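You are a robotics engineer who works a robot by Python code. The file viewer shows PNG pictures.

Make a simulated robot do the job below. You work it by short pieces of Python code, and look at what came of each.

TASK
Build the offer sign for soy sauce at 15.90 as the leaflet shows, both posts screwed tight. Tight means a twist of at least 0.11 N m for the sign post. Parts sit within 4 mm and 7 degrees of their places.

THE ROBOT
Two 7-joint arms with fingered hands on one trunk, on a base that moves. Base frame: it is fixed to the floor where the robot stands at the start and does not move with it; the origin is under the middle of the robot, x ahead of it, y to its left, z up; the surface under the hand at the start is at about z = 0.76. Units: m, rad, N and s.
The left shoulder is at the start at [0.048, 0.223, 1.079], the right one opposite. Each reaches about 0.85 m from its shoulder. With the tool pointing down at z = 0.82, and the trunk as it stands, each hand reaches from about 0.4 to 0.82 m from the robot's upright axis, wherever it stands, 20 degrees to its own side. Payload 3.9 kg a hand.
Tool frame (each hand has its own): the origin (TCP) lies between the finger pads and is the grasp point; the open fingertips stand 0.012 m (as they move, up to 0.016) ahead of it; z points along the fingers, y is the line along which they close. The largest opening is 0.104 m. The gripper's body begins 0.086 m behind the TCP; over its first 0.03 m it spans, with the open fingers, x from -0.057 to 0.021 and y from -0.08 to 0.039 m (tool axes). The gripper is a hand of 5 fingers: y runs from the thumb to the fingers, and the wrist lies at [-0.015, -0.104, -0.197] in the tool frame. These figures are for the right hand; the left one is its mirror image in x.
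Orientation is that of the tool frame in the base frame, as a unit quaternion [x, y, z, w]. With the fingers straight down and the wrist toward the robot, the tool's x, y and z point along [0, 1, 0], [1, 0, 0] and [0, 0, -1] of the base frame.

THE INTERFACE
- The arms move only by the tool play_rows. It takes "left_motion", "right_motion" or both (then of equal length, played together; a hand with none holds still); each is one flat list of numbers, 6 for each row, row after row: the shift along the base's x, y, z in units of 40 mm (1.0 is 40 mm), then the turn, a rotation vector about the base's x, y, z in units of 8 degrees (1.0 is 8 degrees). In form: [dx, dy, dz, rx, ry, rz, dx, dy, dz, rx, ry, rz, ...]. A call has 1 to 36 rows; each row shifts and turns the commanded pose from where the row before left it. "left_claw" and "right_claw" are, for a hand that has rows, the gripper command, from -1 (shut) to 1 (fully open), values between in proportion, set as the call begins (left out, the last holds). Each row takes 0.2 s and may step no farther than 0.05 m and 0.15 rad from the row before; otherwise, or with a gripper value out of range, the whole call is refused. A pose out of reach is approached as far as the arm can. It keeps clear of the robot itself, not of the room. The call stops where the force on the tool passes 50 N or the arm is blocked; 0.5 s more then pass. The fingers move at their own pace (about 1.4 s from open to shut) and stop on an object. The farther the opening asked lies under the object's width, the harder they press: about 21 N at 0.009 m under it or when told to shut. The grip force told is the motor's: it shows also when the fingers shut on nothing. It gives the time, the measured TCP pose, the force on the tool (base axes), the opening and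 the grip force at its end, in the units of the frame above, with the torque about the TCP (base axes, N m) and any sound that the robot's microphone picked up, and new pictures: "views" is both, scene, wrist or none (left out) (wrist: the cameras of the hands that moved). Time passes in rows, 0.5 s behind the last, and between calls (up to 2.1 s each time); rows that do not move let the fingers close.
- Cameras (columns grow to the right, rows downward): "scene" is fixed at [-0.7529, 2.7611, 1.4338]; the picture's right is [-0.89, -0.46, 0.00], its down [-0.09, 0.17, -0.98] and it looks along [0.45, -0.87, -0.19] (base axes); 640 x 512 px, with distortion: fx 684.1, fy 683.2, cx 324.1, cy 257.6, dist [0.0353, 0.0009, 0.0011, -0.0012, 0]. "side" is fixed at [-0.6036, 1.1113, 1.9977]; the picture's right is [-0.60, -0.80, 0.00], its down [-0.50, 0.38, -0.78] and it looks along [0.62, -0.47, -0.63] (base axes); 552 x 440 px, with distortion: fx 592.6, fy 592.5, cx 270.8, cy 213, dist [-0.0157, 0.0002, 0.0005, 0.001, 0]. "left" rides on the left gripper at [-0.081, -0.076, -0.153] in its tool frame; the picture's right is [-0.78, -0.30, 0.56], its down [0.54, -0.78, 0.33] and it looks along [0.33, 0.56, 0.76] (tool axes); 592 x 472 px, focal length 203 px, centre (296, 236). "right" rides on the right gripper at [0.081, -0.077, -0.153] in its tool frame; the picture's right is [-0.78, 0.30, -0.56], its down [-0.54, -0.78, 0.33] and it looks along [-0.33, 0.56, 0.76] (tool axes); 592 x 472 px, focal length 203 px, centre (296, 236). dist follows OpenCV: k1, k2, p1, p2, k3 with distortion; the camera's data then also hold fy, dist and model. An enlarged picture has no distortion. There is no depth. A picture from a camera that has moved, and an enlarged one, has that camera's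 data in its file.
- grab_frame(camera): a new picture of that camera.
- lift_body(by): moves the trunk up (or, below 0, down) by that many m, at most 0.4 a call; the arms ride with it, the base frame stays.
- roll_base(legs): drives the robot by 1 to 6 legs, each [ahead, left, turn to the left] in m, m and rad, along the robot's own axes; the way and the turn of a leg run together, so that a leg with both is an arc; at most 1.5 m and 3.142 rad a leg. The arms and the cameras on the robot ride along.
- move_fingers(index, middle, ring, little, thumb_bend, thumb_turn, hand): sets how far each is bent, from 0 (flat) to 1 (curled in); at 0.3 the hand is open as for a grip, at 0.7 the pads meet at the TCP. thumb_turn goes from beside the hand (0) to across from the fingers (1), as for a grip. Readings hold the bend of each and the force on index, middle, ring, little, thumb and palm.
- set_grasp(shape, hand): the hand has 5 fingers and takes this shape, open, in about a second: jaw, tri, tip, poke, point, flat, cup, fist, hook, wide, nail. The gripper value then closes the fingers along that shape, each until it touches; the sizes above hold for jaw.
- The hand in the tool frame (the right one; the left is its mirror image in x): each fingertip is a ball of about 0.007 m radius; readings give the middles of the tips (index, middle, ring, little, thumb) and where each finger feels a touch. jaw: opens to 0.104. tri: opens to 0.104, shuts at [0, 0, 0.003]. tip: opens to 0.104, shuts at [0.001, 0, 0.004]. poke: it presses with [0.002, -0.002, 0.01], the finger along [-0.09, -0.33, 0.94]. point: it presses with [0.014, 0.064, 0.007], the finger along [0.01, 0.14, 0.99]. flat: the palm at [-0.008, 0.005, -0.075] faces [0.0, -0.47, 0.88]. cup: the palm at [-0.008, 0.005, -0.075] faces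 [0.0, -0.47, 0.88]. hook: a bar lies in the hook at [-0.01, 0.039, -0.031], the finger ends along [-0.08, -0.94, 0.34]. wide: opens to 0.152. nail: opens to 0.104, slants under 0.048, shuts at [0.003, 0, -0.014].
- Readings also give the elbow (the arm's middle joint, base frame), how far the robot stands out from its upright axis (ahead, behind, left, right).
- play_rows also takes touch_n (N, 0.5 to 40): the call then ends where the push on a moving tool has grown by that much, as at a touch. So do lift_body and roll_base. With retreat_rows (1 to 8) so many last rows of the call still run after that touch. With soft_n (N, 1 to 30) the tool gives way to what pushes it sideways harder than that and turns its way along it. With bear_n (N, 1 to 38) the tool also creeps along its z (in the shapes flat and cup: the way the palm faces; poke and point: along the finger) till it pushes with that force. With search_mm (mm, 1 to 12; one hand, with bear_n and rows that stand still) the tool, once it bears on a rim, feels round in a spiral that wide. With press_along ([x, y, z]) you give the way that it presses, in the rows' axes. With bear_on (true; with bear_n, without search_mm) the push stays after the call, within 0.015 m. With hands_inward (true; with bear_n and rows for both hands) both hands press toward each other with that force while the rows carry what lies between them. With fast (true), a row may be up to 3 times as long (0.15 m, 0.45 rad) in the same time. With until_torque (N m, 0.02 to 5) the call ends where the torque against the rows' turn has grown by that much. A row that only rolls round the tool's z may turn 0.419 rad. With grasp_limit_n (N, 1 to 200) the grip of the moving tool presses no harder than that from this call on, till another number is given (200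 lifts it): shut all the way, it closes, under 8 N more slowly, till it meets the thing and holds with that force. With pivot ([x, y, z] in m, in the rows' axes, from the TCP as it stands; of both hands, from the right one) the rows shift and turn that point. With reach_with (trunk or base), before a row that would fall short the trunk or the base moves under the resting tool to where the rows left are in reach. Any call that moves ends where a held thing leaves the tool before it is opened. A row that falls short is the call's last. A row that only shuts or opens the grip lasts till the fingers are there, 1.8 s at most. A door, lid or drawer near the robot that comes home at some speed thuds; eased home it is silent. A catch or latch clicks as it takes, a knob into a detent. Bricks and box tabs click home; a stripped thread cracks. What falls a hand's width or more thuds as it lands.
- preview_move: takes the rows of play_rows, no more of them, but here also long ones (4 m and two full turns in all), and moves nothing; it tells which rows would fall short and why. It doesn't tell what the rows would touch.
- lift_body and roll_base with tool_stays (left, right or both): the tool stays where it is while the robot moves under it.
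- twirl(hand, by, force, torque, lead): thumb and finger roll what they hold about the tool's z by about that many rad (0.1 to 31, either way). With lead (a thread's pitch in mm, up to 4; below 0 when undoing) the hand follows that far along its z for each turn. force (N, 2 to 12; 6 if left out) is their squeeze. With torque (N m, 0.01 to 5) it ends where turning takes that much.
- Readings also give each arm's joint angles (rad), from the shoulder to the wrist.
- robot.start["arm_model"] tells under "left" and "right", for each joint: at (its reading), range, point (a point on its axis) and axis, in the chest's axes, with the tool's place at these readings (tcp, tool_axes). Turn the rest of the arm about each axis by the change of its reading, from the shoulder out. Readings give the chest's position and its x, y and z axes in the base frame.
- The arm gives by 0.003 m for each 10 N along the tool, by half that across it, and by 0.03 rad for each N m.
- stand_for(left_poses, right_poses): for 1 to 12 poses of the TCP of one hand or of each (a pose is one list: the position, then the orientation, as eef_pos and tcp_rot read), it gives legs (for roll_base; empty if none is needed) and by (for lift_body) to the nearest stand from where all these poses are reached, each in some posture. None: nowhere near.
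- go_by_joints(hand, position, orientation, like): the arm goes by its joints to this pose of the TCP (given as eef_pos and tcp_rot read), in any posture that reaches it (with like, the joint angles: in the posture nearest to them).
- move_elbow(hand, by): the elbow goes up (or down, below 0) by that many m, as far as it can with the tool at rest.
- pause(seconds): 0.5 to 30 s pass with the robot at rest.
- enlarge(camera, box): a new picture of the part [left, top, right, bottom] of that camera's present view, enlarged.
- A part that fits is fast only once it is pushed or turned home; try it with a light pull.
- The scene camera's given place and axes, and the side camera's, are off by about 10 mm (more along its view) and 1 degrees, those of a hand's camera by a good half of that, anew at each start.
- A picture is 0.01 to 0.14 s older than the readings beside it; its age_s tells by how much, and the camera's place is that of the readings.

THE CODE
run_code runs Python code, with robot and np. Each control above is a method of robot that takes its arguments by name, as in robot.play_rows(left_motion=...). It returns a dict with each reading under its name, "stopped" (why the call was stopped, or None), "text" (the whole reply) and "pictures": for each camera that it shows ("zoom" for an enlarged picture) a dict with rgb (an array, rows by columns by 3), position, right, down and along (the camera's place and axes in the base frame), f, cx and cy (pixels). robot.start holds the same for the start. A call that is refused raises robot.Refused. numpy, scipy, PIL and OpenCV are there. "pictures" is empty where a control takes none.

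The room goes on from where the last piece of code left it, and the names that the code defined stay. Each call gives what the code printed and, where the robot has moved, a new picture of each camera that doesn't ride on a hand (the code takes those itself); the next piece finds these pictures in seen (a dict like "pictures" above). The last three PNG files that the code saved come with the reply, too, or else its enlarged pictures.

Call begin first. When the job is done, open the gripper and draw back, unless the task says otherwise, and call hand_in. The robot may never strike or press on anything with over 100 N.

Request:
begin()

```text
The code runs in /workdir/runs/start0.
time_s: 0.0
left_eef_pos: [0.3735, 0.4305, 0.9878]
left_tcp_rot: [0.707, 0.707, 0.0, 0.0]
left_contact_force: [0.3, -0.8, 0.5]
left_moment: [0.01, 0.01, 0.03]
left_finger_gap: 0.1036
left_finger_force: 0.2
left_shape: jaw
left_bend: [0.3, 0.3, 0.3, 0.3, 0.3, 0.97]
left_finger forces: [0.0, 0.1, 0.1, 0.1, 0.1, 0.0]
left_fingertips: [[-0.0062, 0.0581, 0.003], [0.0106, 0.0597, 0.0042], [0.0274, 0.0599, 0.0003], [0.0428, 0.0566, -0.0184], [0.0, -0.0587, 0.0017]]
left_joint angles: [-0.136, 1.326, 0.852, 2.166, 1.405, -1.592, 0.401]
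left_elbow: [0.044, 0.5456, 1.0122]
right_eef_pos: [0.427, 0.0866, 1.0793]
right_tcp_rot: [0.707, 0.707, -0.002, 0.0]
right_contact_force: [-0.2, 0.5, -0.3]
right_moment: [0.0, 0.01, -0.02]
right_finger_gap: 0.1038
right_finger_force: 0.0
right_shape: jaw
right_bend: [0.3, 0.3, 0.3, 0.3, 0.3, 0.97]
right_finger forces: [0.0, 0.0, 0.0, 0.0, 0.0, 0.0]
right_fingertips: [[0.0059, 0.0579, 0.0026], [-0.0115, 0.0588, 0.0037], [-0.0281, 0.0586, 0.0001], [-0.0434, 0.0577, -0.0183], [-0.0002, -0.0597, 0.0021]]
right_joint angles: [2.25, 0.089, -1.485, 1.689, -1.66, 1.656, -1.548]
right_elbow: [0.3251, -0.2289, 1.25]
trunk travel left (down, up): [-0.2, 0.191]
robot x, y, heading: [-0.0008, 0.0006, 0.004]
stands out: [0.504, 0.415, 0.616, 0.287]
chest position: [0.0088, 0.0023, 1.0832]
chest axes: [[0.9913, -0.0003, -0.132], [0.0, 1.0, -0.0024], [0.132, 0.0023, 0.9913]]
at 0 s; pictures: scene, side
```

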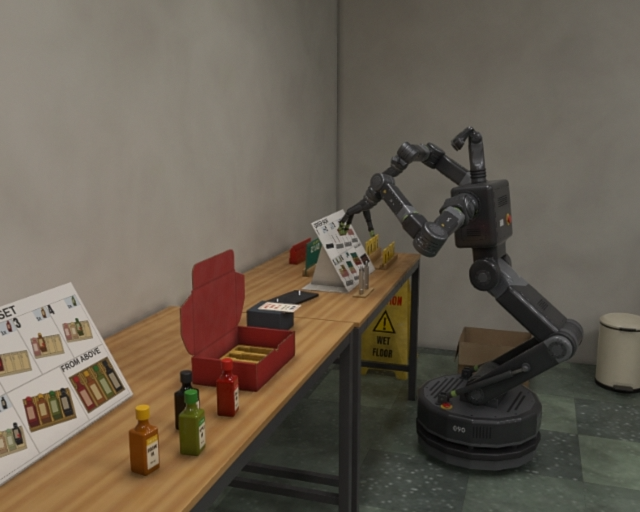

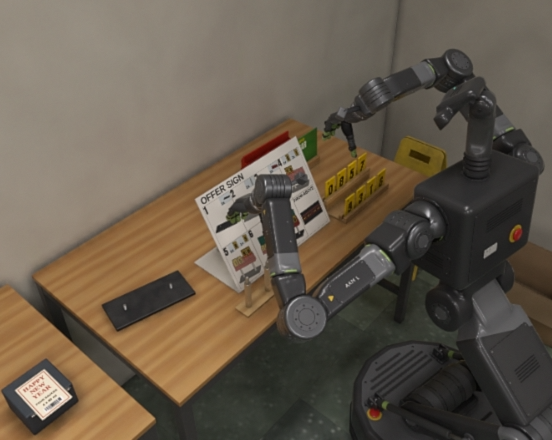

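```python
from PIL import Image
import json
def save(p,name):
    Image.fromarray(p['rgb']).save(name)
for c in ['left','right']:
    r=robot.grab_frame(camera=c)
    p=r['pictures'][c]
    save(p,c+'.png')
    print(c,{k:v for k,v in p.items() if k!='rgb'})
print(robot.start.keys())
print(robot.start['arm_model'])
r=robot.enlarge(camera='side',box=[180,120,340,300])
save(r['pictures']['zoom'],'z.png')
print({k:v for k,v in r['pictures']['zoom'].items() if k!='rgb'}, r['pictures']['zoom']['rgb'].shape)
```

```text
left {'position': array([0.2981, 0.3499, 1.1402]), 'right': array([-0.2967, -0.7757, -0.5571]), 'down': array([-0.7767,  0.5354, -0.3318]), 'along': array([ 0.5556,  0.3343, -0.7613]), 'f': 203.1, 'cx': 296.0, 'cy': 236.0, 'age_s': 0.047}
right {'position': array([0.3515, 0.1694, 1.2333]), 'right': array([ 0.2975, -0.7755,  0.5568]), 'down': array([-0.7769, -0.5357, -0.3309]), 'along': array([ 0.5548, -0.3341, -0.7619]), 'f': 203.1, 'cx': 296.0, 'cy': 236.0, 'age_s': 0.029}
dict_keys(['stopped', 'text', 'time_s', 'left_eef_pos', 'left_tcp_rot', 'left_contact_force', 'left_moment', 'left_finger_gap', 'left_finger_force', 'left_shape', 'left_bend', 'left_finger forces', 'left_fingertips', 'left_joint angles', 'left_elbow', 'right_eef_pos', 'right_tcp_rot', 'right_contact_force', 'right_moment', 'right_finger_gap', 'right_finger_force', 'right_shape', 'right_bend', 'right_finger forces', 'right_fingertips', 'right_joint angles', 'right_elbow', 'trunk travel left (down, up)', 'robot x, y, heading', 'stands out', 'chest position', 'chest axes', 'pictures', 'arm_model'])
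{'left': {'at': [-0.13579, 1.32575, 0.85155, 2.16578, 1.40412, -1.59191, 0.40212], 'range': [[-1.15192, 2.96706], [-0.40143, 2.56563], [-2.56563, 2.56563], [0.03491, 2.51327], [-2.86234, 2.86234], [-2.00713, 2.00713], [-3.00197, 3.00197]], 'point': [[0.0391, 0.151, 0.0009], [0.0391, 0.2205, 0.0011], [0.0359, 0.3159, -0.0224], [0.0433, 0.5421, -0.0643], [0.1132, 0.5221, 0.0027], [0.2449, 0.4411, 0.1383], [0.2835, 0.4413, 0.0991]], 'axis': [[0.0003, -1.0, -0.0023], [0.9909, 0.0006, -0.1347], [0.033, -0.9707, 0.2382], [0.6595, -0.1579, -0.735], [-0.6404, 0.3939, -0.6593], [-0.2788, -0.9191, -0.2783], [-0.702, -0.0027, 0.7122]], 'slides': [False, False, False, False, False, False, False], 'tcp': [0.3744, 0.4268, -0.0435], 'tool_axes': [[0.0001, 1.0, 0.0039], [0.9912, -0.0006, 0.132], [0.132, 0.0039, -0.9912]]}, 'right': {'at': [2.24903, 0.08814, -1.48528, 1.69, -1.65946, 1.65702, -1.54758], 'range': [[-1.15192, 2.96706], [-0.40143, 2.56563], [-2.56563, 2.56563], [0.03491, 2.51327], [-2.86234, 2.86234], [-2.00713, 2.00713], [-3.00197, 3.00197]], 'point': [[0.0392, -0.1561, 0.0002], [0.0392, -0.2256, 0.0], [0.1154, -0.2344, 0.0615], [0.2935, -0.235, 0.2074], [0.3014, -0.138, 0.2248], [0.2853, 0.0667, 0.2348], [0.3239, 0.0669, 0.1956]], 'axis': [[0.0003, -1.0, -0.0023], [0.628, 0.002, -0.7782], [0.7752, -0.0892, 0.6254], [-0.6315, -0.0871, 0.7704], [-0.0779, 0.9958, 0.0487], [-0.7125, -0.0215, -0.7014], [0.7015, 0.0033, -0.7127]], 'slides': [False, False, False, False, False, False, False], 'tcp': [0.4148, 0.0825, 0.053], 'tool_axes': [[-0.001, 1.0, 0.0037], [0.9913, 0.0006, 0.1313], [0.1313, 0.0038, -0.9913]]}}
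{'position': array([-0.6036,  1.1113,  1.9977]), 'right': array([-0.5985, -0.8011,  0.    ]), 'down': array([-0.5025,  0.3754, -0.7789]), 'along': array([ 0.624 , -0.4661, -0.6272]), 'f': 1456.5, 'cx': 302.6, 'cy': 228.8, 'age_s': 0.033} (443, 552, 3)
at 0 s; pictures: left.png, right.png, z.png
```

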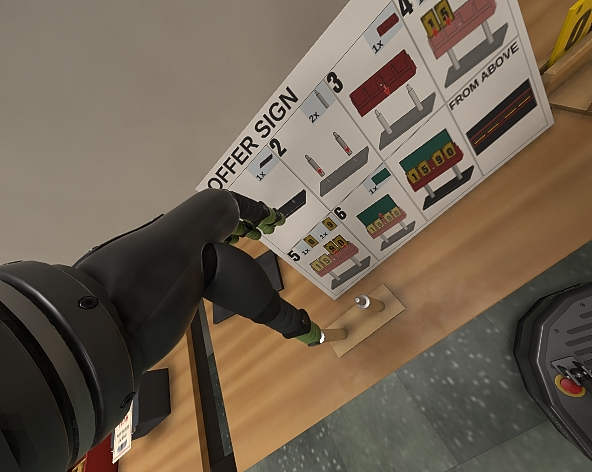

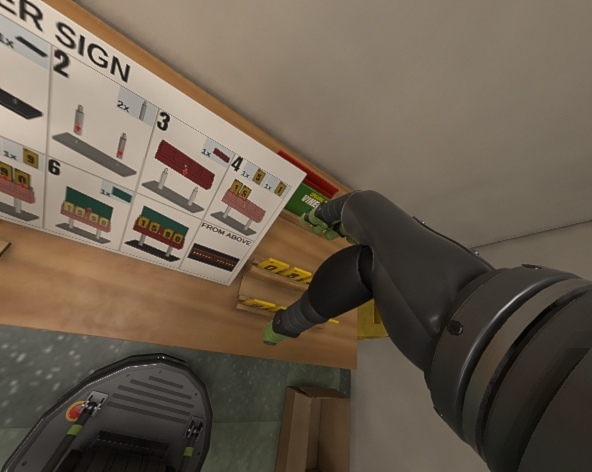

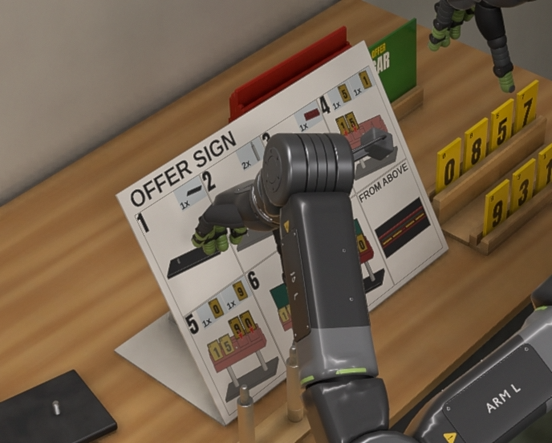

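```python
import cv2
from scipy.spatial.transform import Rotation as R
np.set_printoptions(precision=4,suppress=True,linewidth=160)
def zoom(cam,box,name=None):
    r=robot.enlarge(camera=cam,box=[int(b) for b in box])
    p=r['pictures']['zoom']
    if name: save(p,name)
    return p
a=zoom('left',[290,40,450,200],'a.png')
b=zoom('left',[400,0,560,180],'b.png')
c=zoom('left',[280,130,480,300],'c.png')
```

```text
at 0 s; pictures: a.png, b.png, c.png
```

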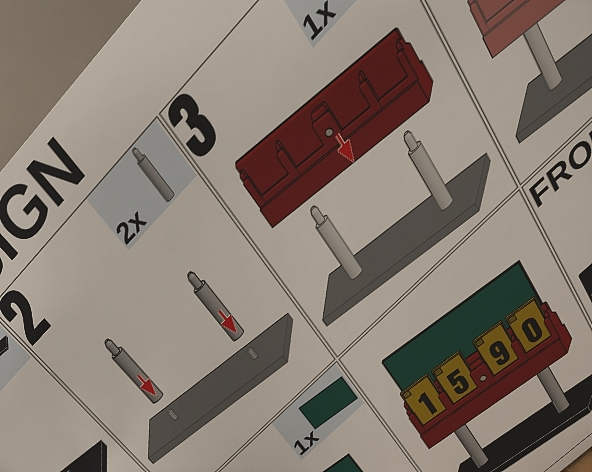

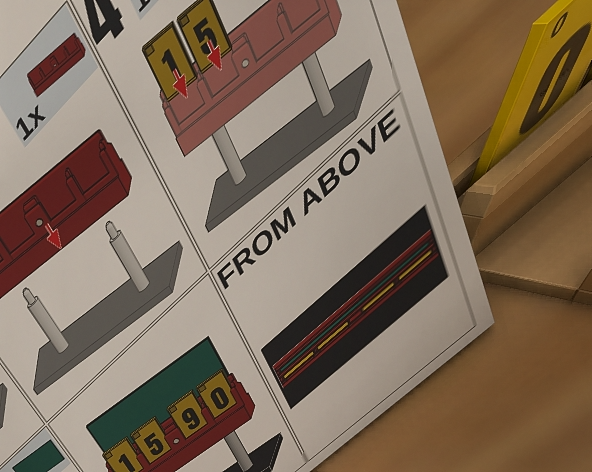

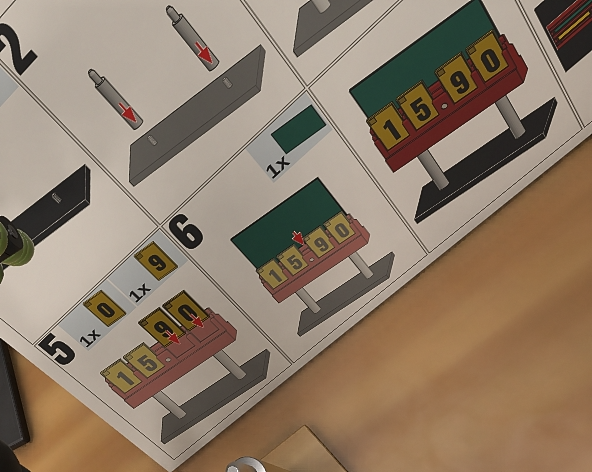

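```python
import time
t=time.time()
a=zoom('right',[220,140,380,340],'a.png')
b=zoom('side',[230,110,410,250],'b.png')
c=zoom('side',[90,230,300,350],'c.png')
print(time.time()-t)
```

```text
4.2737717628479
at 0 s; pictures: a.png, b.png, c.png
```

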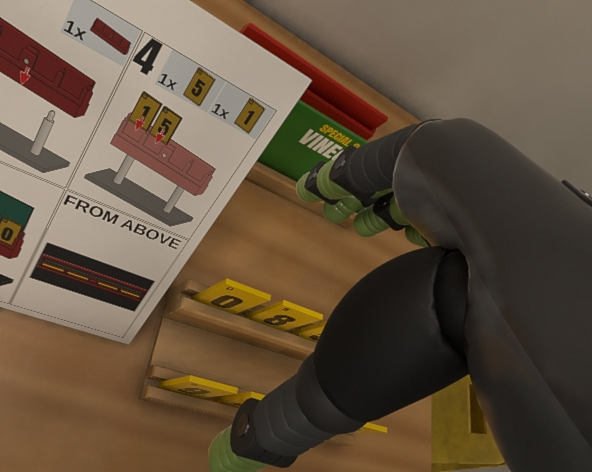

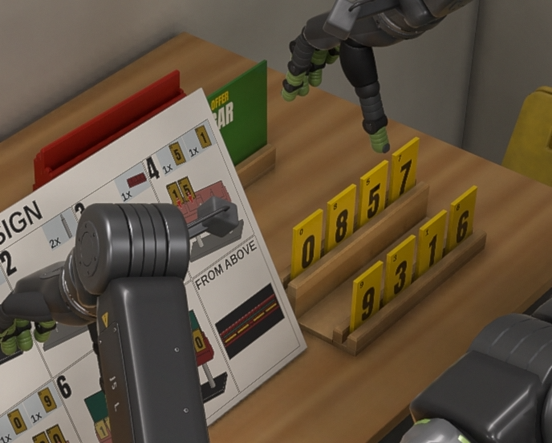

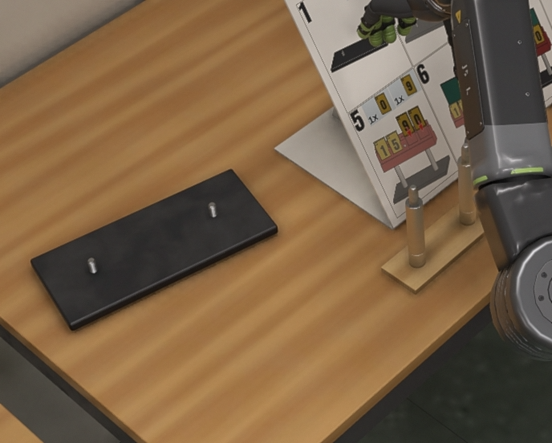

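```python
def ray(p,u,v):
    f=p['f']; fy=p.get('fy',f)
    if p.get('dist') is not None:
        K=np.array([[f,0,p['cx']],[0,fy,p['cy']],[0,0,1.]])
        x,y=cv2.undistortPoints(np.array([[[u,v]]],float),K,np.array(p['dist'],float))[0,0]
    else:
        x,y=(u-p['cx'])/f,(v-p['cy'])/fy
    d=np.array(p['right'])*x+np.array(p['down'])*y+np.array(p['along'])
    return np.array(p['position'],float),d/np.linalg.norm(d)
def onz(p,u,v,z):
    o,d=ray(p,u,v); return o+d*(z-o[2])/d[2]
def onplane(p,u,v,p0,n):
    o,d=ray(p,u,v); return o+d*np.dot(np.array(p0)-o,n)/np.dot(d,n)
def proj(p,X):
    X=np.asarray(X,float)-p['position']
    x,y,z=X@np.array(p['right']),X@np.array(p['down']),X@np.array(p['along'])
    x=x/z;y=y/z
    if p.get('dist') is not None:
        k1,k2,p1,p2,k3=p['dist']; r2=x*x+y*y; s=1+k1*r2+k2*r2**2+k3*r2**3
        x,y=x*s+2*p1*x*y+p2*(r2+2*x*x), y*s+p1*(r2+2*y*y)+2*p2*x*y
    return np.stack([p['f']*x+p['cx'],p.get('fy',p['f'])*y+p['cy']],-1)
def tri(obs):
    A=np.zeros((3,3));b=np.zeros(3);rs=[]
    for p,u,v in obs:
        o,d=ray(p,u,v);M=np.eye(3)-np.outer(d,d);A+=M;b+=M@o;rs.append((o,M))
    X=np.linalg.solve(A,b)
    return X,[round(float(np.linalg.norm(M@(X-o)))*1000,2) for o,M in rs]
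print({k:v for k,v in robot.start['pictures']['side'].items() if k!='rgb'})
for n,uv in dict(s1=(93,272),s2=(213,217),c1=(32,262),c2=(232,172),c3=(277,229),c4=(73,327),post1=(417,264),post2=(468,220),lf=(396,228),lb=(275,150)).items():
    print(n,onz(c,*uv,0.765))
for n,uv in dict(rack1=(356,353),rack2=(485,245),lf2=(306,350),hd=(275,168),tc=(182,33)).items():
    print(n,onz(b,*uv,0.76))
```

```text
{'position': array([-0.6036,  1.1113,  1.9977]), 'right': array([-0.5985, -0.8011,  0.    ]), 'down': array([-0.5025,  0.3754, -0.7789]), 'along': array([ 0.624 , -0.4661, -0.6272]), 'f': 592.6, 'cx': 270.8, 'cy': 213.0, 'fy': 592.5, 'dist': array([-0.0157,  0.0002,  0.0005,  0.001 ,  0.    ]), 'model': 'radial', 'age_s': 0.033}
s1 [0.5236 0.7716 0.765 ]
s2 [0.5181 0.6312 0.765 ]
c1 [0.5751 0.8171 0.765 ]
c2 [0.5667 0.5796 0.765 ]
c3 [0.4608 0.5845 0.765 ]
c4 [0.4679 0.8208 0.765 ]
post1 [0.3287 0.492  0.765 ]
post2 [0.3478 0.4107 0.765 ]
lf [0.3849 0.4804 0.765 ]
lb [0.5685 0.5222 0.765 ]
rack1 [0.4394 0.0253 0.76  ]
rack2 [ 0.4944 -0.2246  0.76  ]
lf2 [0.475  0.0647 0.76  ]
hd [ 0.759 -0.134  0.76 ]
tc [ 1.0833 -0.2451  0.76  ]
at 0 s; pictures: none, as the robot has not moved
```

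```python
S={'r':robot.start}
def upd(r,show=True):
    if 'left_eef_pos' in r: S['r']=r
    if r.get('stopped'): print('STOPPED:',r['stopped'])
    return r
def pose(h):
    r=S['r']; return np.array(r[h+'_eef_pos'],float),R.from_quat(r[h+'_tcp_rot'])
def Rdown(yaw_deg=0):
    return R.from_euler('z',yaw_deg,degrees=True)*R.from_matrix(np.array([[0,1,0],[1,0,0],[0,0,-1.]]).T)
def mkrows(p0,r0,p1,r1,step=0.03,astep=0.1,n=None):
    d=np.array(p1,float)-p0; rv=(r1*r0.inv()).as_rotvec()
    if n is None: n=int(max(1,np.ceil(np.linalg.norm(d)/step),np.ceil(np.linalg.norm(rv)/astep)))
    return [list(d/n/0.04)+list(rv/n/np.radians(8))]*n
def flat(rows): return [float(x) for r in rows for x in r]
def st(h):
    r=S['r']; p,q=pose(h)
    print(h,'pos',p,'z',q.as_matrix()[:,2].round(3),'y',q.as_matrix()[:,1].round(3),'F',r[h+'_contact_force'],'M',r[h+'_moment'],'gap',r[h+'_finger_gap'],'gf',r[h+'_finger_force'],'ff',r[h+'_finger forces'])
def path_rows(h,wps,step=0.03,astep=0.1):
    p,q=pose(h); rows=[]
    for p1,q1 in wps:
        if p1 is None: p1=p
        if q1 is None: q1=q
        rows+=mkrows(p,q,p1,q1,step,astep); p,q=np.array(p1,float),q1
    return rows
def goto(h,p1=None,q1=None,step=0.03,astep=0.1,claw=None,quiet=False,**kw):
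    return gopath(h,[(p1,q1)],step,astep,claw,quiet,**kw)
def gopath(h,wps,step=0.03,astep=0.1,claw=None,quiet=False,**kw):
    rows=path_rows(h,wps,step,astep)
    for i in range(0,len(rows),36):
        a={h+'_motion':flat(rows[i:i+36])}
        if claw is not None: a[h+'_claw']=claw
        r=upd(robot.play_rows(**a,**kw))
        if r.get('stopped'): break
    if not quiet: st(h)
    return r
def prev(h,wps):
    rows=path_rows(h,wps,0.15,0.45)
    r=robot.preview_move(**{h+'_motion':flat(rows)})
    print(r['text']); return r
def grab(c,name=None):
    p=robot.grab_frame(camera=c)['pictures'][c]
    if name: save(p,name)
    return p
prev('right',[([0.52,-0.2,1.1],Rdown(12))])
r=goto('right',[0.52,-0.2,1.1],Rdown(12))
print(r['text'])
pR1=grab('right','a.png')
```

```text
every row is in reach
right fingertips at the last pose, as now bent (base frame): [[0.575, -0.182, 1.099], [0.58, -0.198, 1.098], [0.583, -0.215, 1.101], [0.585, -0.23, 1.12], [0.462, -0.212, 1.099]]
right pos [ 0.5207 -0.2008  1.104 ] z [ 0.003  0.003 -1.   ] y [0.978 0.208 0.003] F [0.3, -0.3, -0.2] M [0.02, 0.02, 0.03] gap 0.1038 gf 0.1 ff [0.0, 0.1, 0.0, 0.1, 0.0, 0.1]
time_s: 3.4
left_eef_pos: [0.3736, 0.4303, 0.9876]
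left_tcp_rot: [0.707, 0.707, -0.002, 0.0]
left_contact_force: [-0.1, 0.7, -0.4]
left_moment: [-0.01, -0.02, 0.02]
left_finger_gap: 0.1036
left_finger_force: 0.0
left_shape: jaw
left_bend: [0.3, 0.3, 0.3, 0.3, 0.3, 0.97]
left_finger forces: [0.0, 0.0, 0.0, 0.0, 0.0, 0.0]
left_fingertips: [[-0.0062, 0.0581, 0.003], [0.0106, 0.0597, 0.0042], [0.0274, 0.0599, 0.0003], [0.0428, 0.0566, -0.0184], [0.0, -0.0587, 0.0017]]
left_joint angles: [-0.129, 1.326, 0.862, 2.161, 1.414, -1.6, 0.398]
left_elbow: [0.045, 0.5478, 1.0088]
right_eef_pos: [0.5207, -0.2008, 1.104]
right_tcp_rot: [0.629, 0.777, 0.002, 0.0]
right_contact_force: [0.3, -0.3, -0.2]
right_moment: [0.02, 0.02, 0.03]
right_finger_gap: 0.1038
right_finger_force: 0.1
right_shape: jaw
right_bend: [0.3, 0.3, 0.3, 0.3, 0.3, 0.97]
right_finger forces: [0.0, 0.1, 0.0, 0.1, 0.0, 0.1]
right_fingertips: [[0.0059, 0.0579, 0.0026], [-0.0115, 0.0588, 0.0037], [-0.0281, 0.0586, 0.0001], [-0.0434, 0.0577, -0.0183], [-0.0002, -0.0597, 0.0021]]
right_joint angles: [2.152, 0.864, -1.433, 1.752, -1.613, 1.485, -2.435]
right_elbow: [0.2548, -0.4603, 1.1761]
right joints allow a turn about the tool's z of: [2.269, -0.349]
trunk travel left (down, up): [-0.2, 0.191]
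robot x, y, heading: [-0.0008, 0.0006, 0.004]
stands out: [0.598, 0.416, 0.614, 0.529]
chest position: [0.0103, 0.0008, 1.0789]
chest axes: [[0.9906, -0.0001, -0.1368], [0.0, 1.0, -0.0008], [0.1368, 0.0008, 0.9906]]
at 3 s; pictures: scene, side, a.png
```

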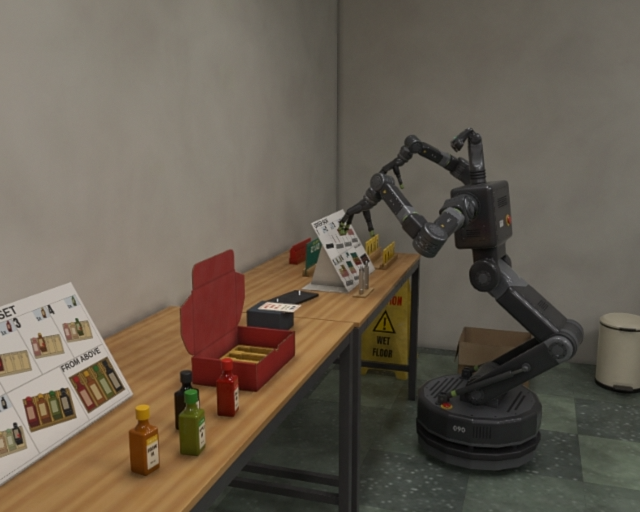

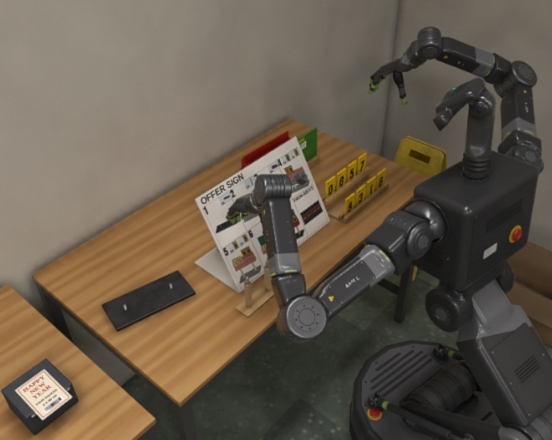

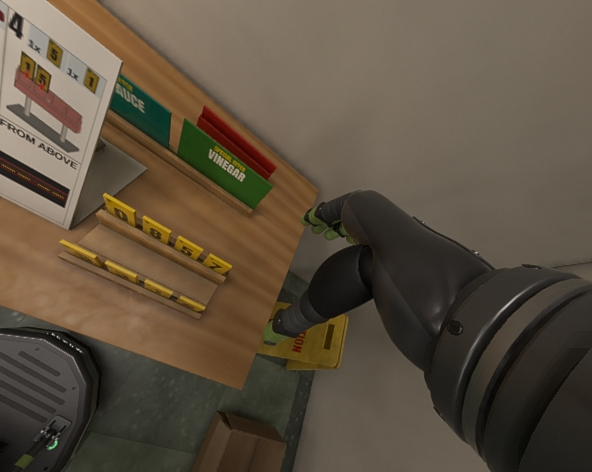

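```python
zR1=zoom('right',[40,60,300,330],'a.png')
prev('right',[([0.70,-0.13,1.1],Rdown(12))])
r=goto('right',[0.70,-0.13,1.1],Rdown(12))
pR2=grab('right','b.png')
```

```text
every row is in reach
right fingertips at the last pose, as now bent (base frame): [[0.755, -0.112, 1.095], [0.76, -0.128, 1.094], [0.763, -0.145, 1.097], [0.764, -0.16, 1.116], [0.642, -0.142, 1.096]]
right pos [ 0.6968 -0.1294  1.0961] z [-0.002  0.001 -1.   ] y [ 0.977  0.214 -0.001] F [-0.1, -0.2, -0.3] M [-0.01, 0.02, 0.03] gap 0.1038 gf 0.0 ff [0.0, 0.1, 0.0, 0.0, 0.0, 0.0]
at 5 s; pictures: scene, side, a.png, b.png
```

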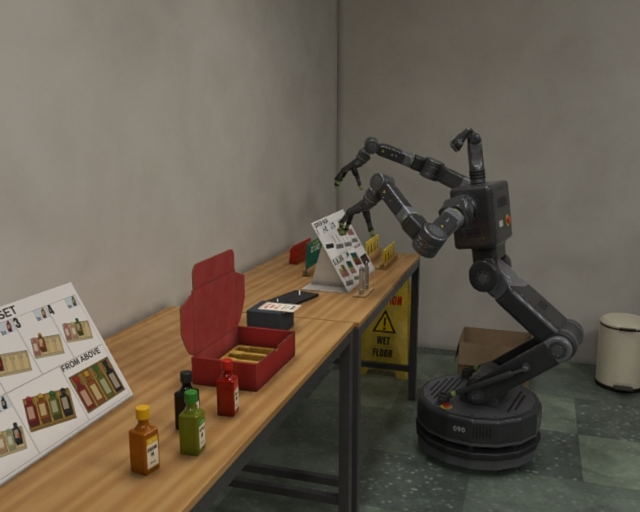

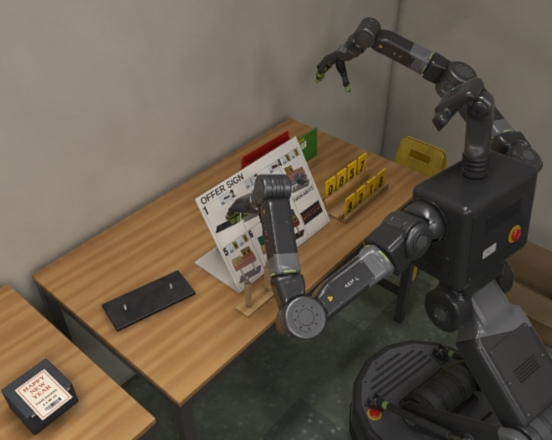

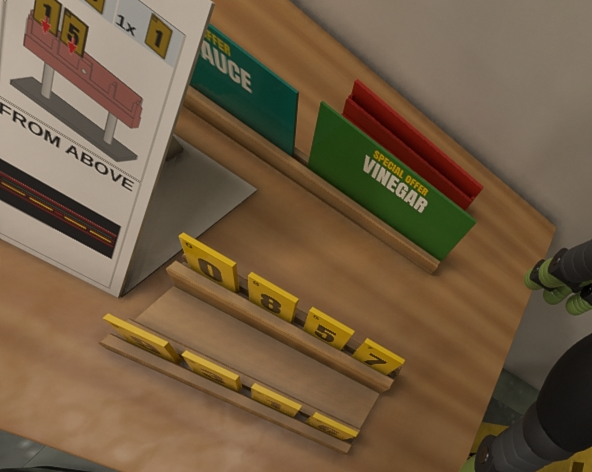

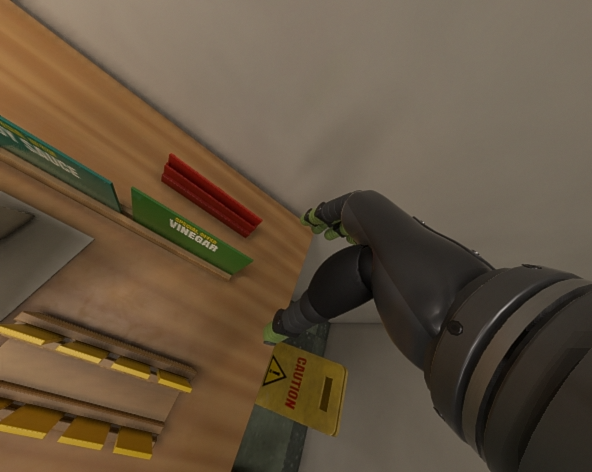

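```python
zR2a=zoom('right',[140,130,280,260],'a.png')
zR2b=zoom('right',[0,300,210,470],'b.png')
zR2c=zoom('right',[0,90,150,240],'c.png')
```

```text
at 5 s; pictures: a.png, b.png, c.png
```

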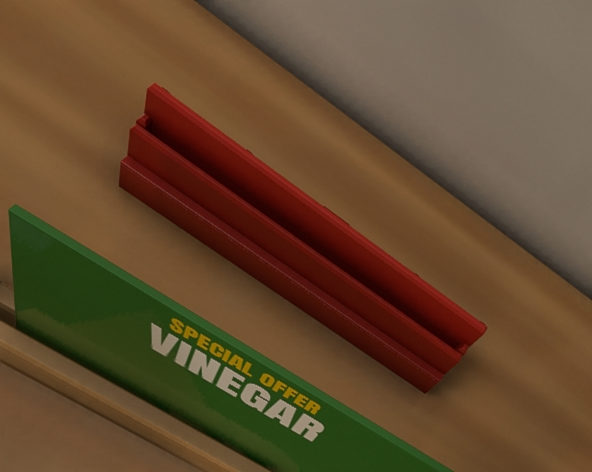

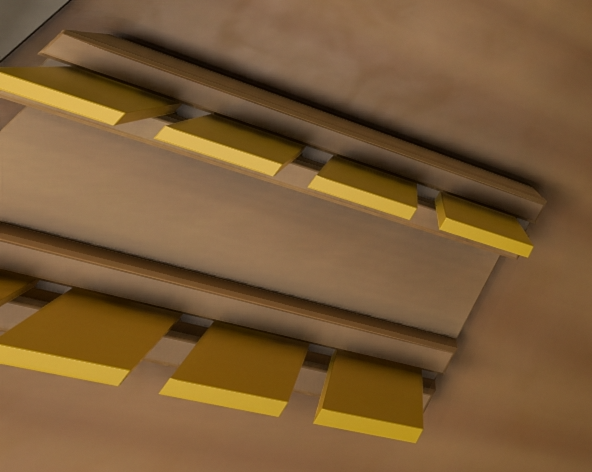

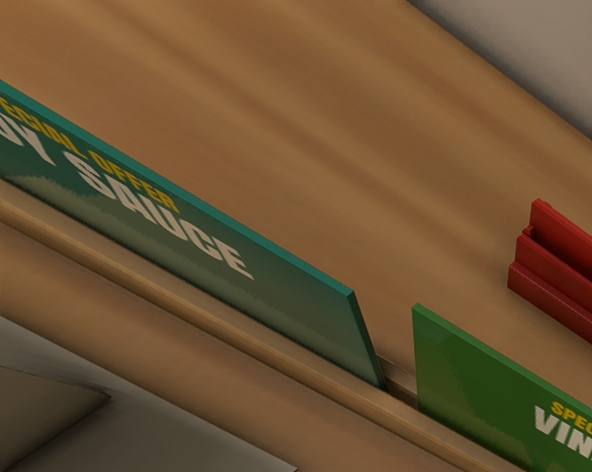

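```python
pL0=grab('left'); ps=grab('side')
TL,e1=tri([(pL0,195,190),(ps,194,198)])
BL,e2=tri([(pL0,335,300),(ps,239,293)])
BR,e3=tri([(pL0,554,124),(ps,330,221)])
print(TL,e1,BL,e2,BR,e3)
def render(pics,O,ex,ey,w,h,res):
    W,H=int(w/res),int(h/res)
    gx,gy=np.meshgrid(np.arange(W)*res,np.arange(H)*res)
    X=np.array(O)+gx[...,None]*np.array(ex)+gy[...,None]*np.array(ey)
    out=np.zeros((H,W,3),np.uint8)
    for p in pics:
        uv=proj(p,X).astype(np.float32)
        hh,ww=p['rgb'].shape[:2]
        ok=(uv[...,0]>=0)&(uv[...,0]<=ww-1)&(uv[...,1]>=0)&(uv[...,1]<=hh-1)&((X-p['position'])@p['along']>0)
        im=cv2.remap(p['rgb'],uv[...,0],uv[...,1],cv2.INTER_CUBIC)
        out[ok]=im[ok]
    return out
tiles=[zoom('left',[x,y,x+110,y+88]) for x in (270,360,450) for y in (0,75,150,225)]
BLz=onz(pL0,335,300,0.762);BRz=onz(pL0,554,124,0.762)
ex=(BRz-BLz)/np.linalg.norm(BRz-BLz); ey=BL-TL; ey-=ex*(ey@ex); Hh=np.linalg.norm(ey); ey/=Hh
im=render([pL0]+tiles,BLz-ey*Hh,ex,ey,np.linalg.norm(BRz-BLz),Hh,0.00028)
Image.fromarray(cv2.convertScaleAbs(im,alpha=1.5)).save('a.png'); print(im.shape)
```

```text
[0.5409 0.5158 1.0257] [0.99, 0.99] [0.3931 0.4845 0.7625] [4.14, 4.14] [0.4778 0.0655 0.7596] [3.65, 3.65]
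(1083, 1511, 3)
at 5 s; pictures: a.png
```

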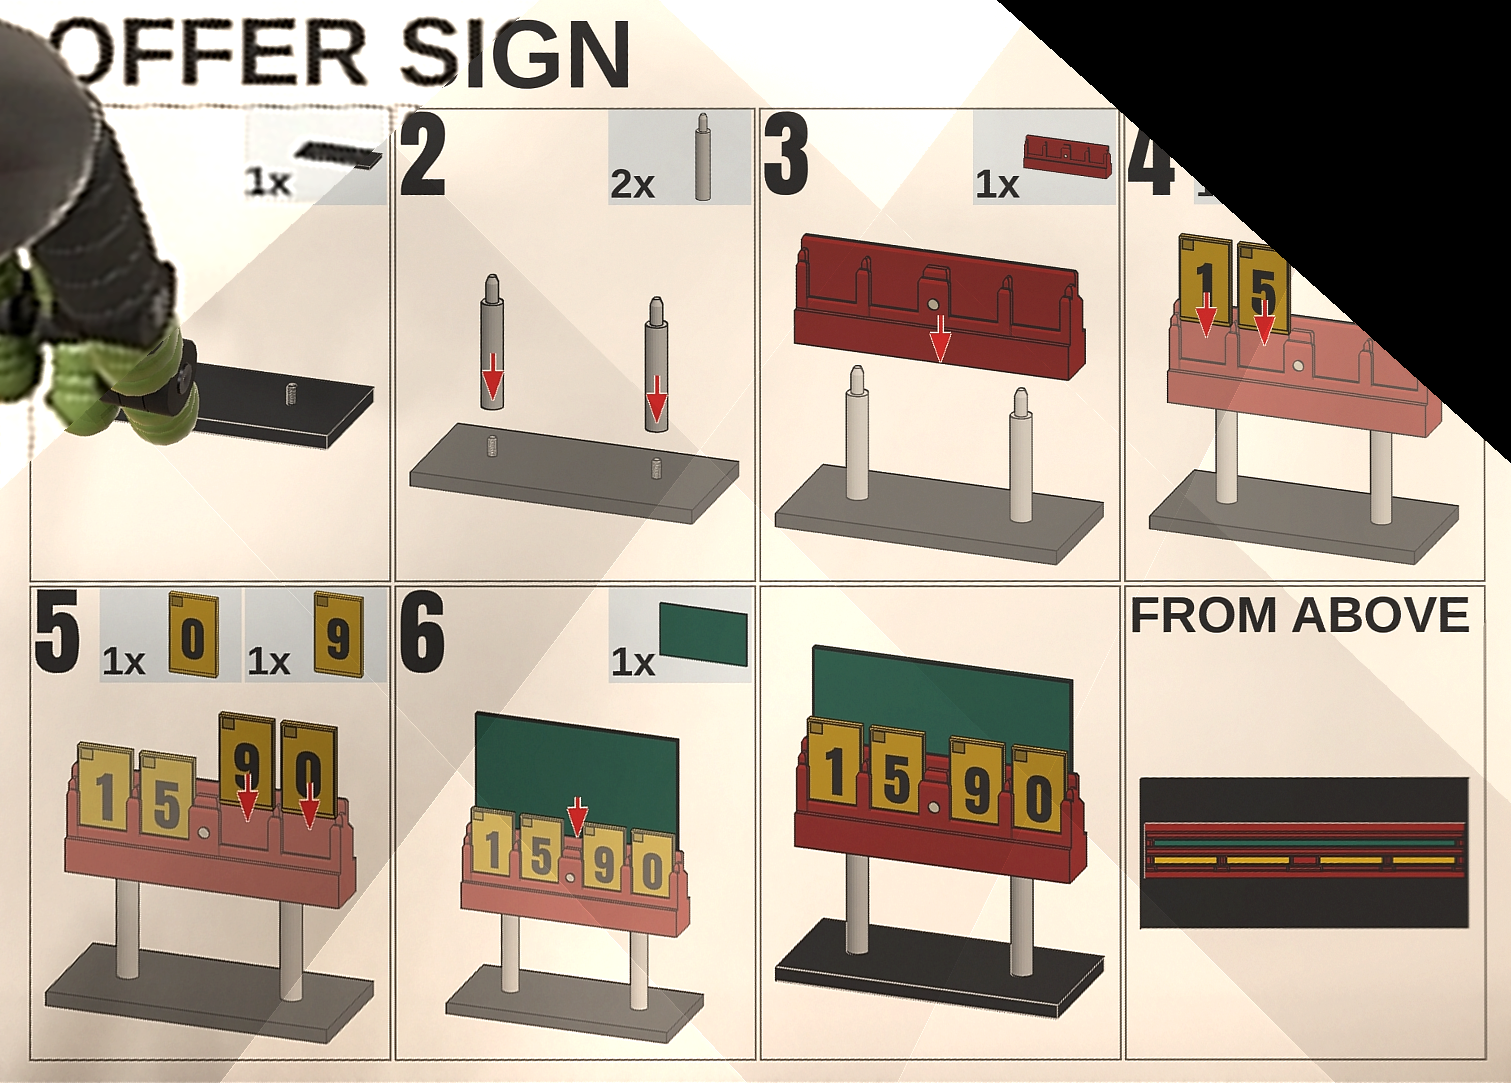

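```python
LO=BLz-ey*Hh; Lex,Ley=ex.copy(),ey.copy(); LW=np.linalg.norm(BRz-BLz); LH=Hh
def Rt(yaw=0,pitch=0,roll=0):
    # pitch>0: fingers tip forward (away from the robot); roll>0: about the forward axis
    return R.from_euler('z',yaw,degrees=True)*R.from_euler('y',-pitch,degrees=True)*R.from_euler('x',roll,degrees=True)*Rdown(0)
goto('right',[0.45,-0.3,1.1],Rdown(0))
calL=[([0.37,0.40,1.06],Rt(0)),([0.36,0.30,1.06],Rt(-30)),([0.40,0.25,1.07],Rt(-60)),([0.40,0.42,1.08],Rt(30)),([0.42,0.45,1.08],Rt(55)),
      ([0.40,0.40,1.07],Rt(10,25)),([0.42,0.32,1.10],Rt(-20,-15)),([0.40,0.36,1.08],Rt(0,0,-25)),([0.40,0.36,1.08],Rt(-10,10,25)),([0.36,0.33,0.96],Rt(0)),([0.36,0.25,0.95],Rt(-25,10))]
r=prev('left',calL)
```

```text
right pos [ 0.4524 -0.3005  1.1022] z [ 0.003 -0.    -1.   ] y [ 1.    -0.006  0.003] F [-0.1, -0.4, -0.5] M [0.01, 0.04, 0.01] gap 0.1038 gf 0.0 ff [0.0, 0.0, 0.1, 0.0, 0.1, 0.0]
left hand would fall short: row 22 (row 22: joint 4 at its end (1 is at the shoulder); short by 0.037 m and 0.209 rad; the last pose is in reach with the trunk moved by 0.05 m; with reach_with the robot looks for a place from which the rows are in reach)
left fingertips at the last pose, as now bent (base frame): [[0.411, 0.221, 0.959], [0.419, 0.235, 0.958], [0.426, 0.251, 0.962], [0.427, 0.267, 0.98], [0.309, 0.275, 0.939]]
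at 8 s; pictures: scene, side
```

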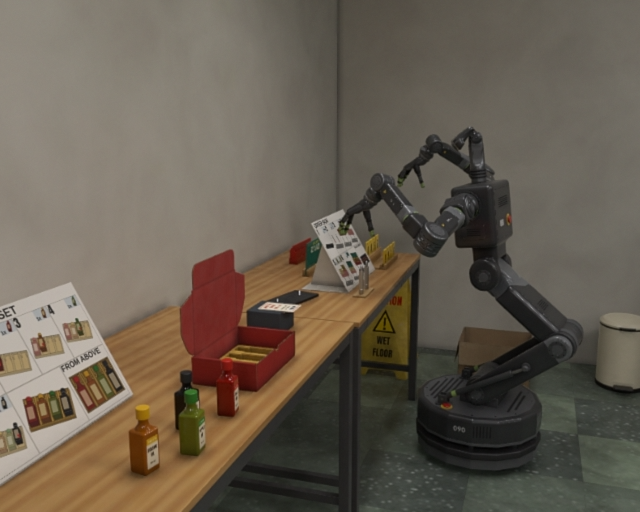

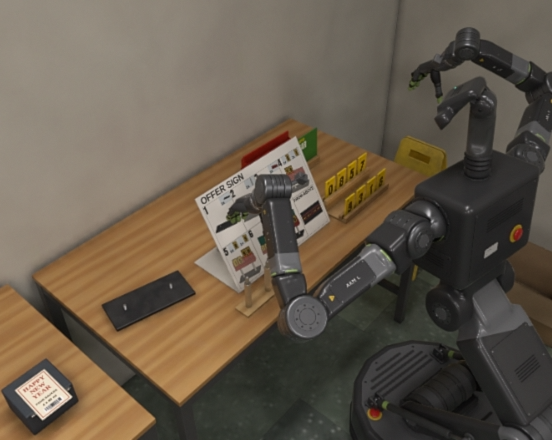

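```python
def zoom_at(cam,full,pts,margin=8,minw=100,name=None):
    uv=proj(full,np.array(pts)); H,W=full['rgb'].shape[:2]
    uv=uv.reshape(-1,2)
    l,t=np.clip(uv.min(0)-margin,0,[W-20,H-20]); r_,b_=np.clip(uv.max(0)+margin,20,[W,H])
    w=max(r_-l,(b_-t)*W/H,minw); w=min(w,W); h=w*H/W
    cx,cy=(l+r_)/2,(t+b_)/2
    l=np.clip(cx-w/2,0,W-w); t=np.clip(cy-h/2,0,H-h)
    return zoom(cam,[l,t,min(W,l+w),min(H,t+h)],name)
def LP(a,b): return LO+a*LW*Lex+b*LH*Ley
def calviews(h,poses):
    out=[]
    for p1,q1 in poses:
        r=goto(h,p1,q1,quiet=True)
        if r['stopped']: break
        upd(robot.pause(seconds=0.5))
        full=grab(h); zs=[]
        for a0 in (0,0.5):
            pts=[LP(a0,0.1),LP(a0+.5,0.1),LP(a0,1),LP(a0+.5,1)]
            uv=proj(full,LP(a0+.25,.55))
            if 0<uv[0]<592 and 0<uv[1]<472: zs.append(zoom_at(h,full,pts))
        out.append(dict(full=full,zs=zs,pose=pose(h),cmd=(p1,q1)))
        print(len(out),pose(h)[0]-p1,[z['f'] for z in zs])
    return out
VL=calviews('left',calL[:10])
def sheet(ims,name,cols=3,scale=1.0):
    ims=[cv2.resize(i,None,fx=scale,fy=scale,interpolation=cv2.INTER_AREA) if scale!=1 else i for i in ims]
    h=max(i.shape[0] for i in ims); w=max(i.shape[1] for i in ims)
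    rows=(len(ims)+cols-1)//cols
    o=np.zeros((rows*h,cols*w,3),np.uint8)
    for k,i in enumerate(ims): o[k//cols*h:k//cols*h+i.shape[0],k%cols*w:k%cols*w+i.shape[1]]=i
    Image.fromarray(o).save(name)
sheet([v['full']['rgb'] for v in VL],'a.png',4,0.7)
```

```text
1 [0.0018 0.0011 0.0026] [520.6, 387.9]
2 [-0.0007  0.0004 -0.0002] [603.0, 577.6]
3 [ 0.0005 -0.0012 -0.0011] [581.1, 737.5]
4 [ 0.      0.0001 -0.0007] [554.2, 322.4]
5 [ 0.0001 -0.001   0.0007] [481.8]
6 [ 0.0002 -0.0003 -0.0004] [450.1, 338.7]
7 [ 0.001  -0.0001  0.    ] [694.8, 509.5]
8 [-0.002   0.0006 -0.0005] [554.2, 551.0]
9 [-0.0002  0.0003  0.0015] [529.7, 373.5]
10 [-0.0001 -0.0002 -0.0025] [450.1, 381.8]
at 35 s; pictures: scene, side, a.png
```

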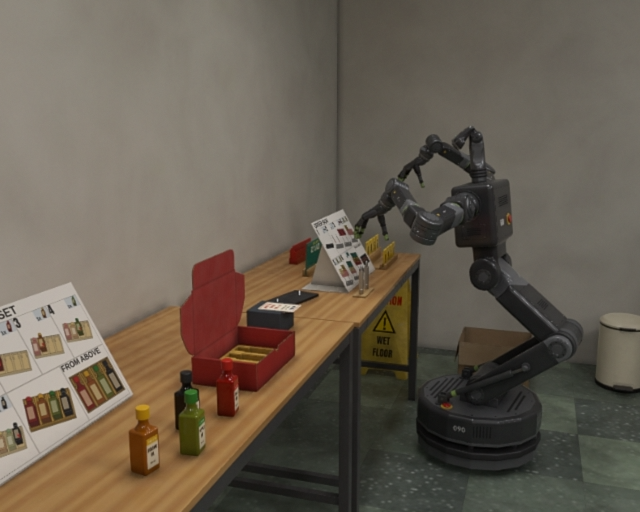

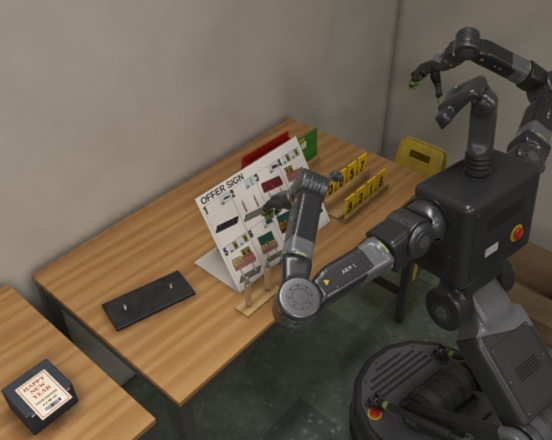

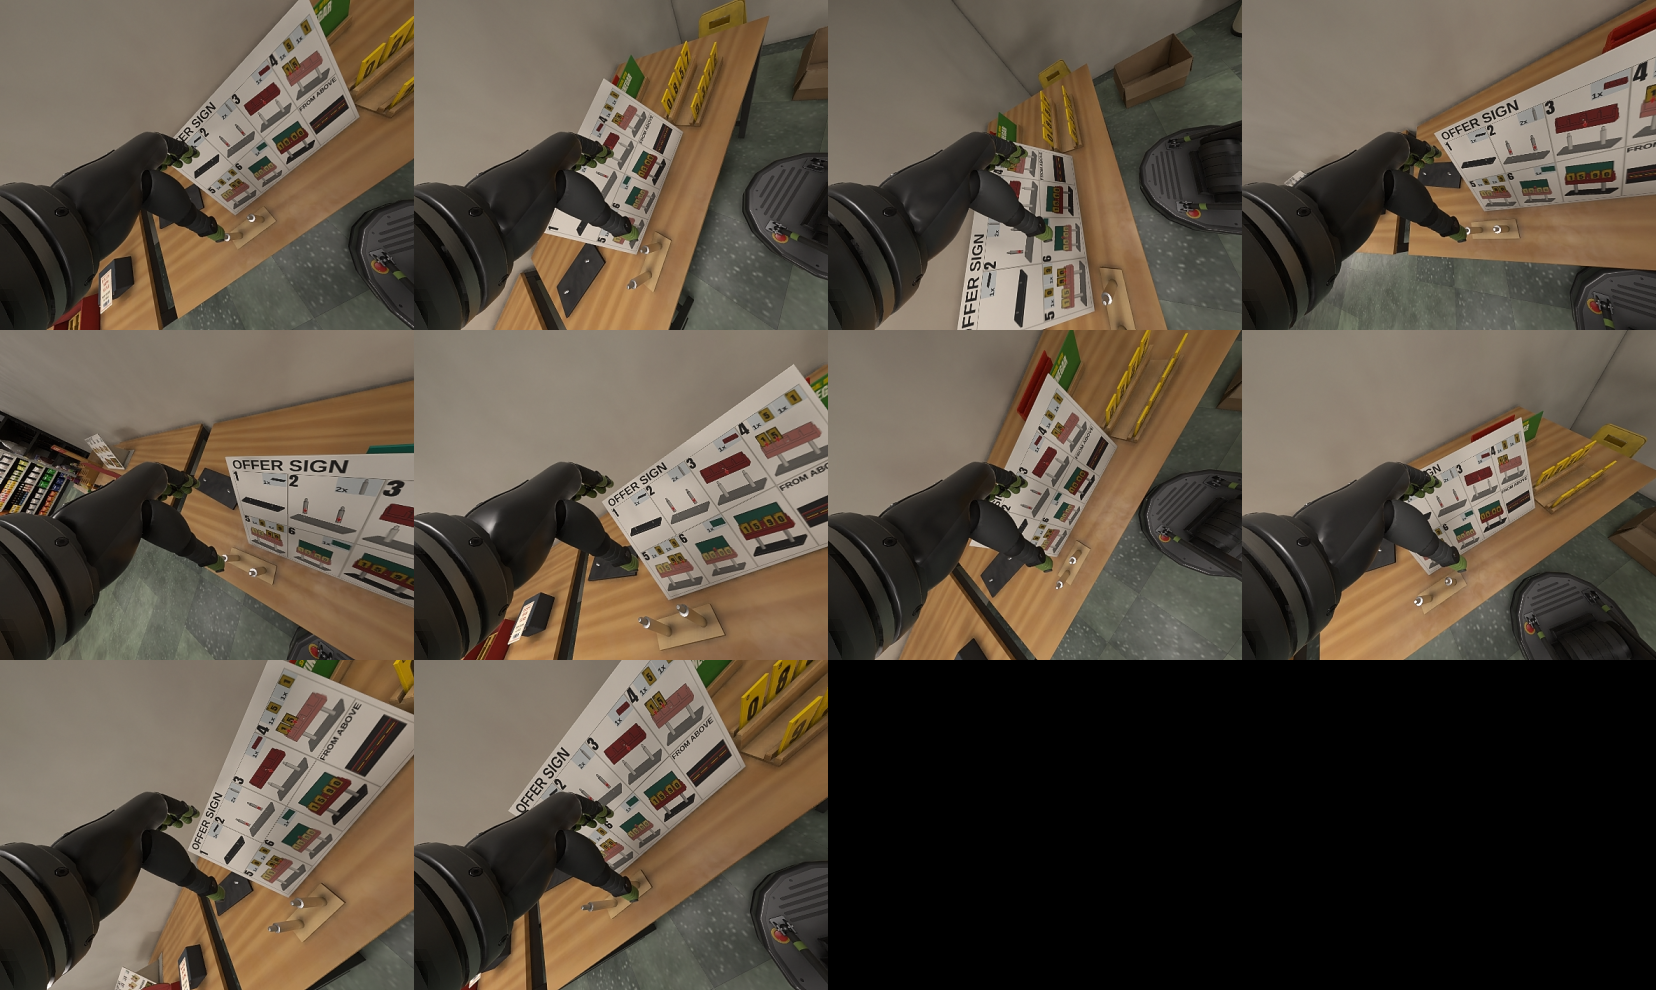

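```python
from scipy.optimize import least_squares
res=0.0005
def gray(i): return cv2.cvtColor(i,cv2.COLOR_RGB2GRAY).astype(np.float32)
ref=gray(render(tiles,LO,Lex,Ley,LW,LH,res))
m=((ref>0).astype(np.uint8)); m=cv2.erode(m,np.ones((61,61),np.uint8)); m[:, :int(0.065/res)]=0; m[:int(0.14/res),:int(0.09/res)]=0; m[:30]=0;m[-30:]=0;m[:,-30:]=0
fp=cv2.goodFeaturesToTrack(cv2.GaussianBlur(ref,(0,0),2),150,0.03,28,mask=m,blockSize=11)[:,0].astype(int)
print(len(fp))
def match(views):
    obs=[]
    for vi,v in enumerate(views):
        for z in v['zs']:
            g=gray(render([z],LO,Lex,Ley,LW,LH,res)); P=60
            g=cv2.copyMakeBorder(g,P,P,P,P,cv2.BORDER_CONSTANT,value=0)
            gb=cv2.GaussianBlur(g,(0,0),1.0); rb=cv2.GaussianBlur(ref,(0,0),1.2)
            for k,(x,y) in enumerate(fp):
                w=20;s=36
                t=rb[y-w:y+w+1,x-w:x+w+1]; a=gb[y+P-w-s:y+P+w+s+1,x+P-w-s:x+P+w+s+1]
                cc=cv2.matchTemplate(a,t,cv2.TM_CCOEFF_NORMED)
                j,i=np.unravel_index(cc.argmax(),cc.shape)
                if cc[j,i]<0.9 or min(i,j)==0 or max(i,j)==2*s: continue
                dx=0.5*(cc[j,i-1]-cc[j,i+1])/(cc[j,i-1]-2*cc[j,i]+cc[j,i+1]); dy=0.5*(cc[j-1,i]-cc[j+1,i])/(cc[j-1,i]-2*cc[j,i]+cc[j+1,i])
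                X=LO+(x+i-s+dx)*res*Lex+(y+j-s+dy)*res*Ley
                d=X-z['position']; d=np.array([d@z['right'],d@z['down'],d@z['along']])
                # in the full camera's axes
                f=v['full']; dw=X-f['position']; dc=np.array([dw@f['right'],dw@f['down'],dw@f['along']])
                obs.append((vi,k,dc/np.linalg.norm(dc)))
    return obs
def camR(p):
    M=np.array([p['right'],p['down'],p['along']],float).T
    U,_,Vt=np.linalg.svd(M); return U@Vt
def solve(views,obs,perview=True):
    vi=np.array([o[0] for o in obs]);k=np.array([o[1] for o in obs]);D=np.array([o[2] for o in obs])
    Rc=np.array([camR(v['full']) for v in views]);Pc=np.array([v['full']['position'] for v in views])
    n=len(views); Ln=np.cross(Lex,Ley); uv=fp*res
    def f(x):
        dR=R.from_rotvec(x[:3]).as_matrix(); dt=x[3:6]
        u,v_=uv[:,0]-0.2,uv[:,1]-0.15; h=x[6:17]
        a=uv[:,0]+h[0]+h[1]*u+h[2]*v_+h[6]*u*u+h[7]*u*v_; b=uv[:,1]+h[3]+h[4]*u+h[5]*v_+h[6]*u*v_+h[7]*v_*v_; c=h[8]+h[9]*u+h[10]*v_
        X=LO+a[:,None]*Lex+b[:,None]*Ley+c[:,None]*Ln
        pv=x[17:].reshape(n,6)
        Rv=R.from_rotvec(pv[:,:3]).as_matrix()@Rc@dR; Pv=Pc+Rc@dt+pv[:,3:]
        d=np.einsum('nji,nj->ni',Rv[vi],X[k]-Pv[vi]); d/=np.linalg.norm(d,axis=1)[:,None]
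        return np.concatenate([((d-D)/0.001).ravel(),(pv[:,:3]/0.001).ravel(),(pv[:,3:]/0.0003).ravel()])
    s=least_squares(f,np.zeros(17+6*n),loss='soft_l1',x_scale=0.001)
    e=np.linalg.norm(s.fun[:3*len(obs)].reshape(-1,3),axis=1)
    cov=np.linalg.inv(s.jac.T@s.jac)
    print('n',len(obs),np.bincount(vi),'median err mrad',np.median(e),'rot deg',np.degrees(s.x[:3]),'t mm',s.x[3:6]*1000,'sd',np.degrees(np.sqrt(np.diag(cov))[:3]),np.sqrt(np.diag(cov))[3:6]*1000)
    print((s.x[17:].reshape(n,6)*1000).round(2))
    return s.x
oL=match(VL); xL=solve(VL,oL); print(xL[6:17])
```

```text
96
n 1322 [164 119  81 138  56 167 141 156 147 153] median err mrad 0.26122759849120164 rot deg [0.1321 0.0502 0.3492] t mm [ 6.8786  5.1723 -4.2805] sd [0.0825 0.071  0.1049] [0.4559 0.5782 0.6826]
[[-0.29  1.12  0.91 -0.41  0.4   0.08]
 [-0.36 -0.36 -0.83  0.09 -0.43 -0.09]
 [ 0.27 -2.02  0.65  0.43  0.16  0.2 ]
 [ 1.1   0.13  0.23  0.07  0.25 -0.22]
 [-0.35 -0.43  0.39  0.62 -0.1   0.01]
 [ 0.97 -0.42 -0.54  0.06  0.11  0.05]
 [-0.95  0.36 -1.6  -0.07 -0.7  -0.55]
 [-0.23  1.14 -0.29 -1.41 -0.19  0.  ]
 [-2.33  0.77  0.22 -0.34 -0.12  0.08]
 [ 0.84 -1.21  0.31  0.1   0.31  0.15]]
[ 0.0024 -0.0061 -0.0046  0.0059  0.0048 -0.0067  0.0055 -0.002  -0.0091 -0.0033 -0.0015]
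at 35 s; pictures: none, as the robot has not moved
```

```python
CAL={'left':xL[:6].copy(),'right':np.zeros(6)}
gopath('left',[([0.35,0.36,1.05],Rt(0)),([0.33,0.65,1.05],Rt(20))])
calR=[([0.44,0.05,1.08],Rt(20)),([0.42,0.18,1.08],Rt(50)),([0.42,0.25,1.08],Rt(80)),([0.46,0.10,1.09],Rt(-5)),([0.48,0.08,1.09],Rt(-25)),
      ([0.46,0.13,1.08],Rt(15,25)),([0.46,0.20,1.11],Rt(45,-15)),([0.45,0.17,1.09],Rt(25,0,25)),([0.45,0.17,1.09],Rt(35,10,-25)),([0.41,0.17,0.98],Rt(25))]
r=prev('right',calR)
```

```text
left pos [0.329  0.6512 1.0496] z [ 0.002 -0.001 -1.   ] y [0.939 0.344 0.001] F [0.3, -0.2, 0.8] M [0.0, -0.03, -0.02] gap 0.1036 gf 0.0 ff [0.1, 0.0, 0.1, 0.0, 0.0, 0.1]
right hand would fall short: row 7 (row 7: joint 7 at its end (1 is at the shoulder); short by 0.013 m and 0.087 rad; another posture of the arm reaches the last pose; with reach_with the robot looks for a place from which the rows are in reach)
right fingertips at the last pose, as now bent (base frame): [[0.461, 0.201, 0.975], [0.469, 0.186, 0.974], [0.477, 0.171, 0.978], [0.481, 0.156, 0.997], [0.358, 0.146, 0.976]]
at 38 s; pictures: scene, side
```

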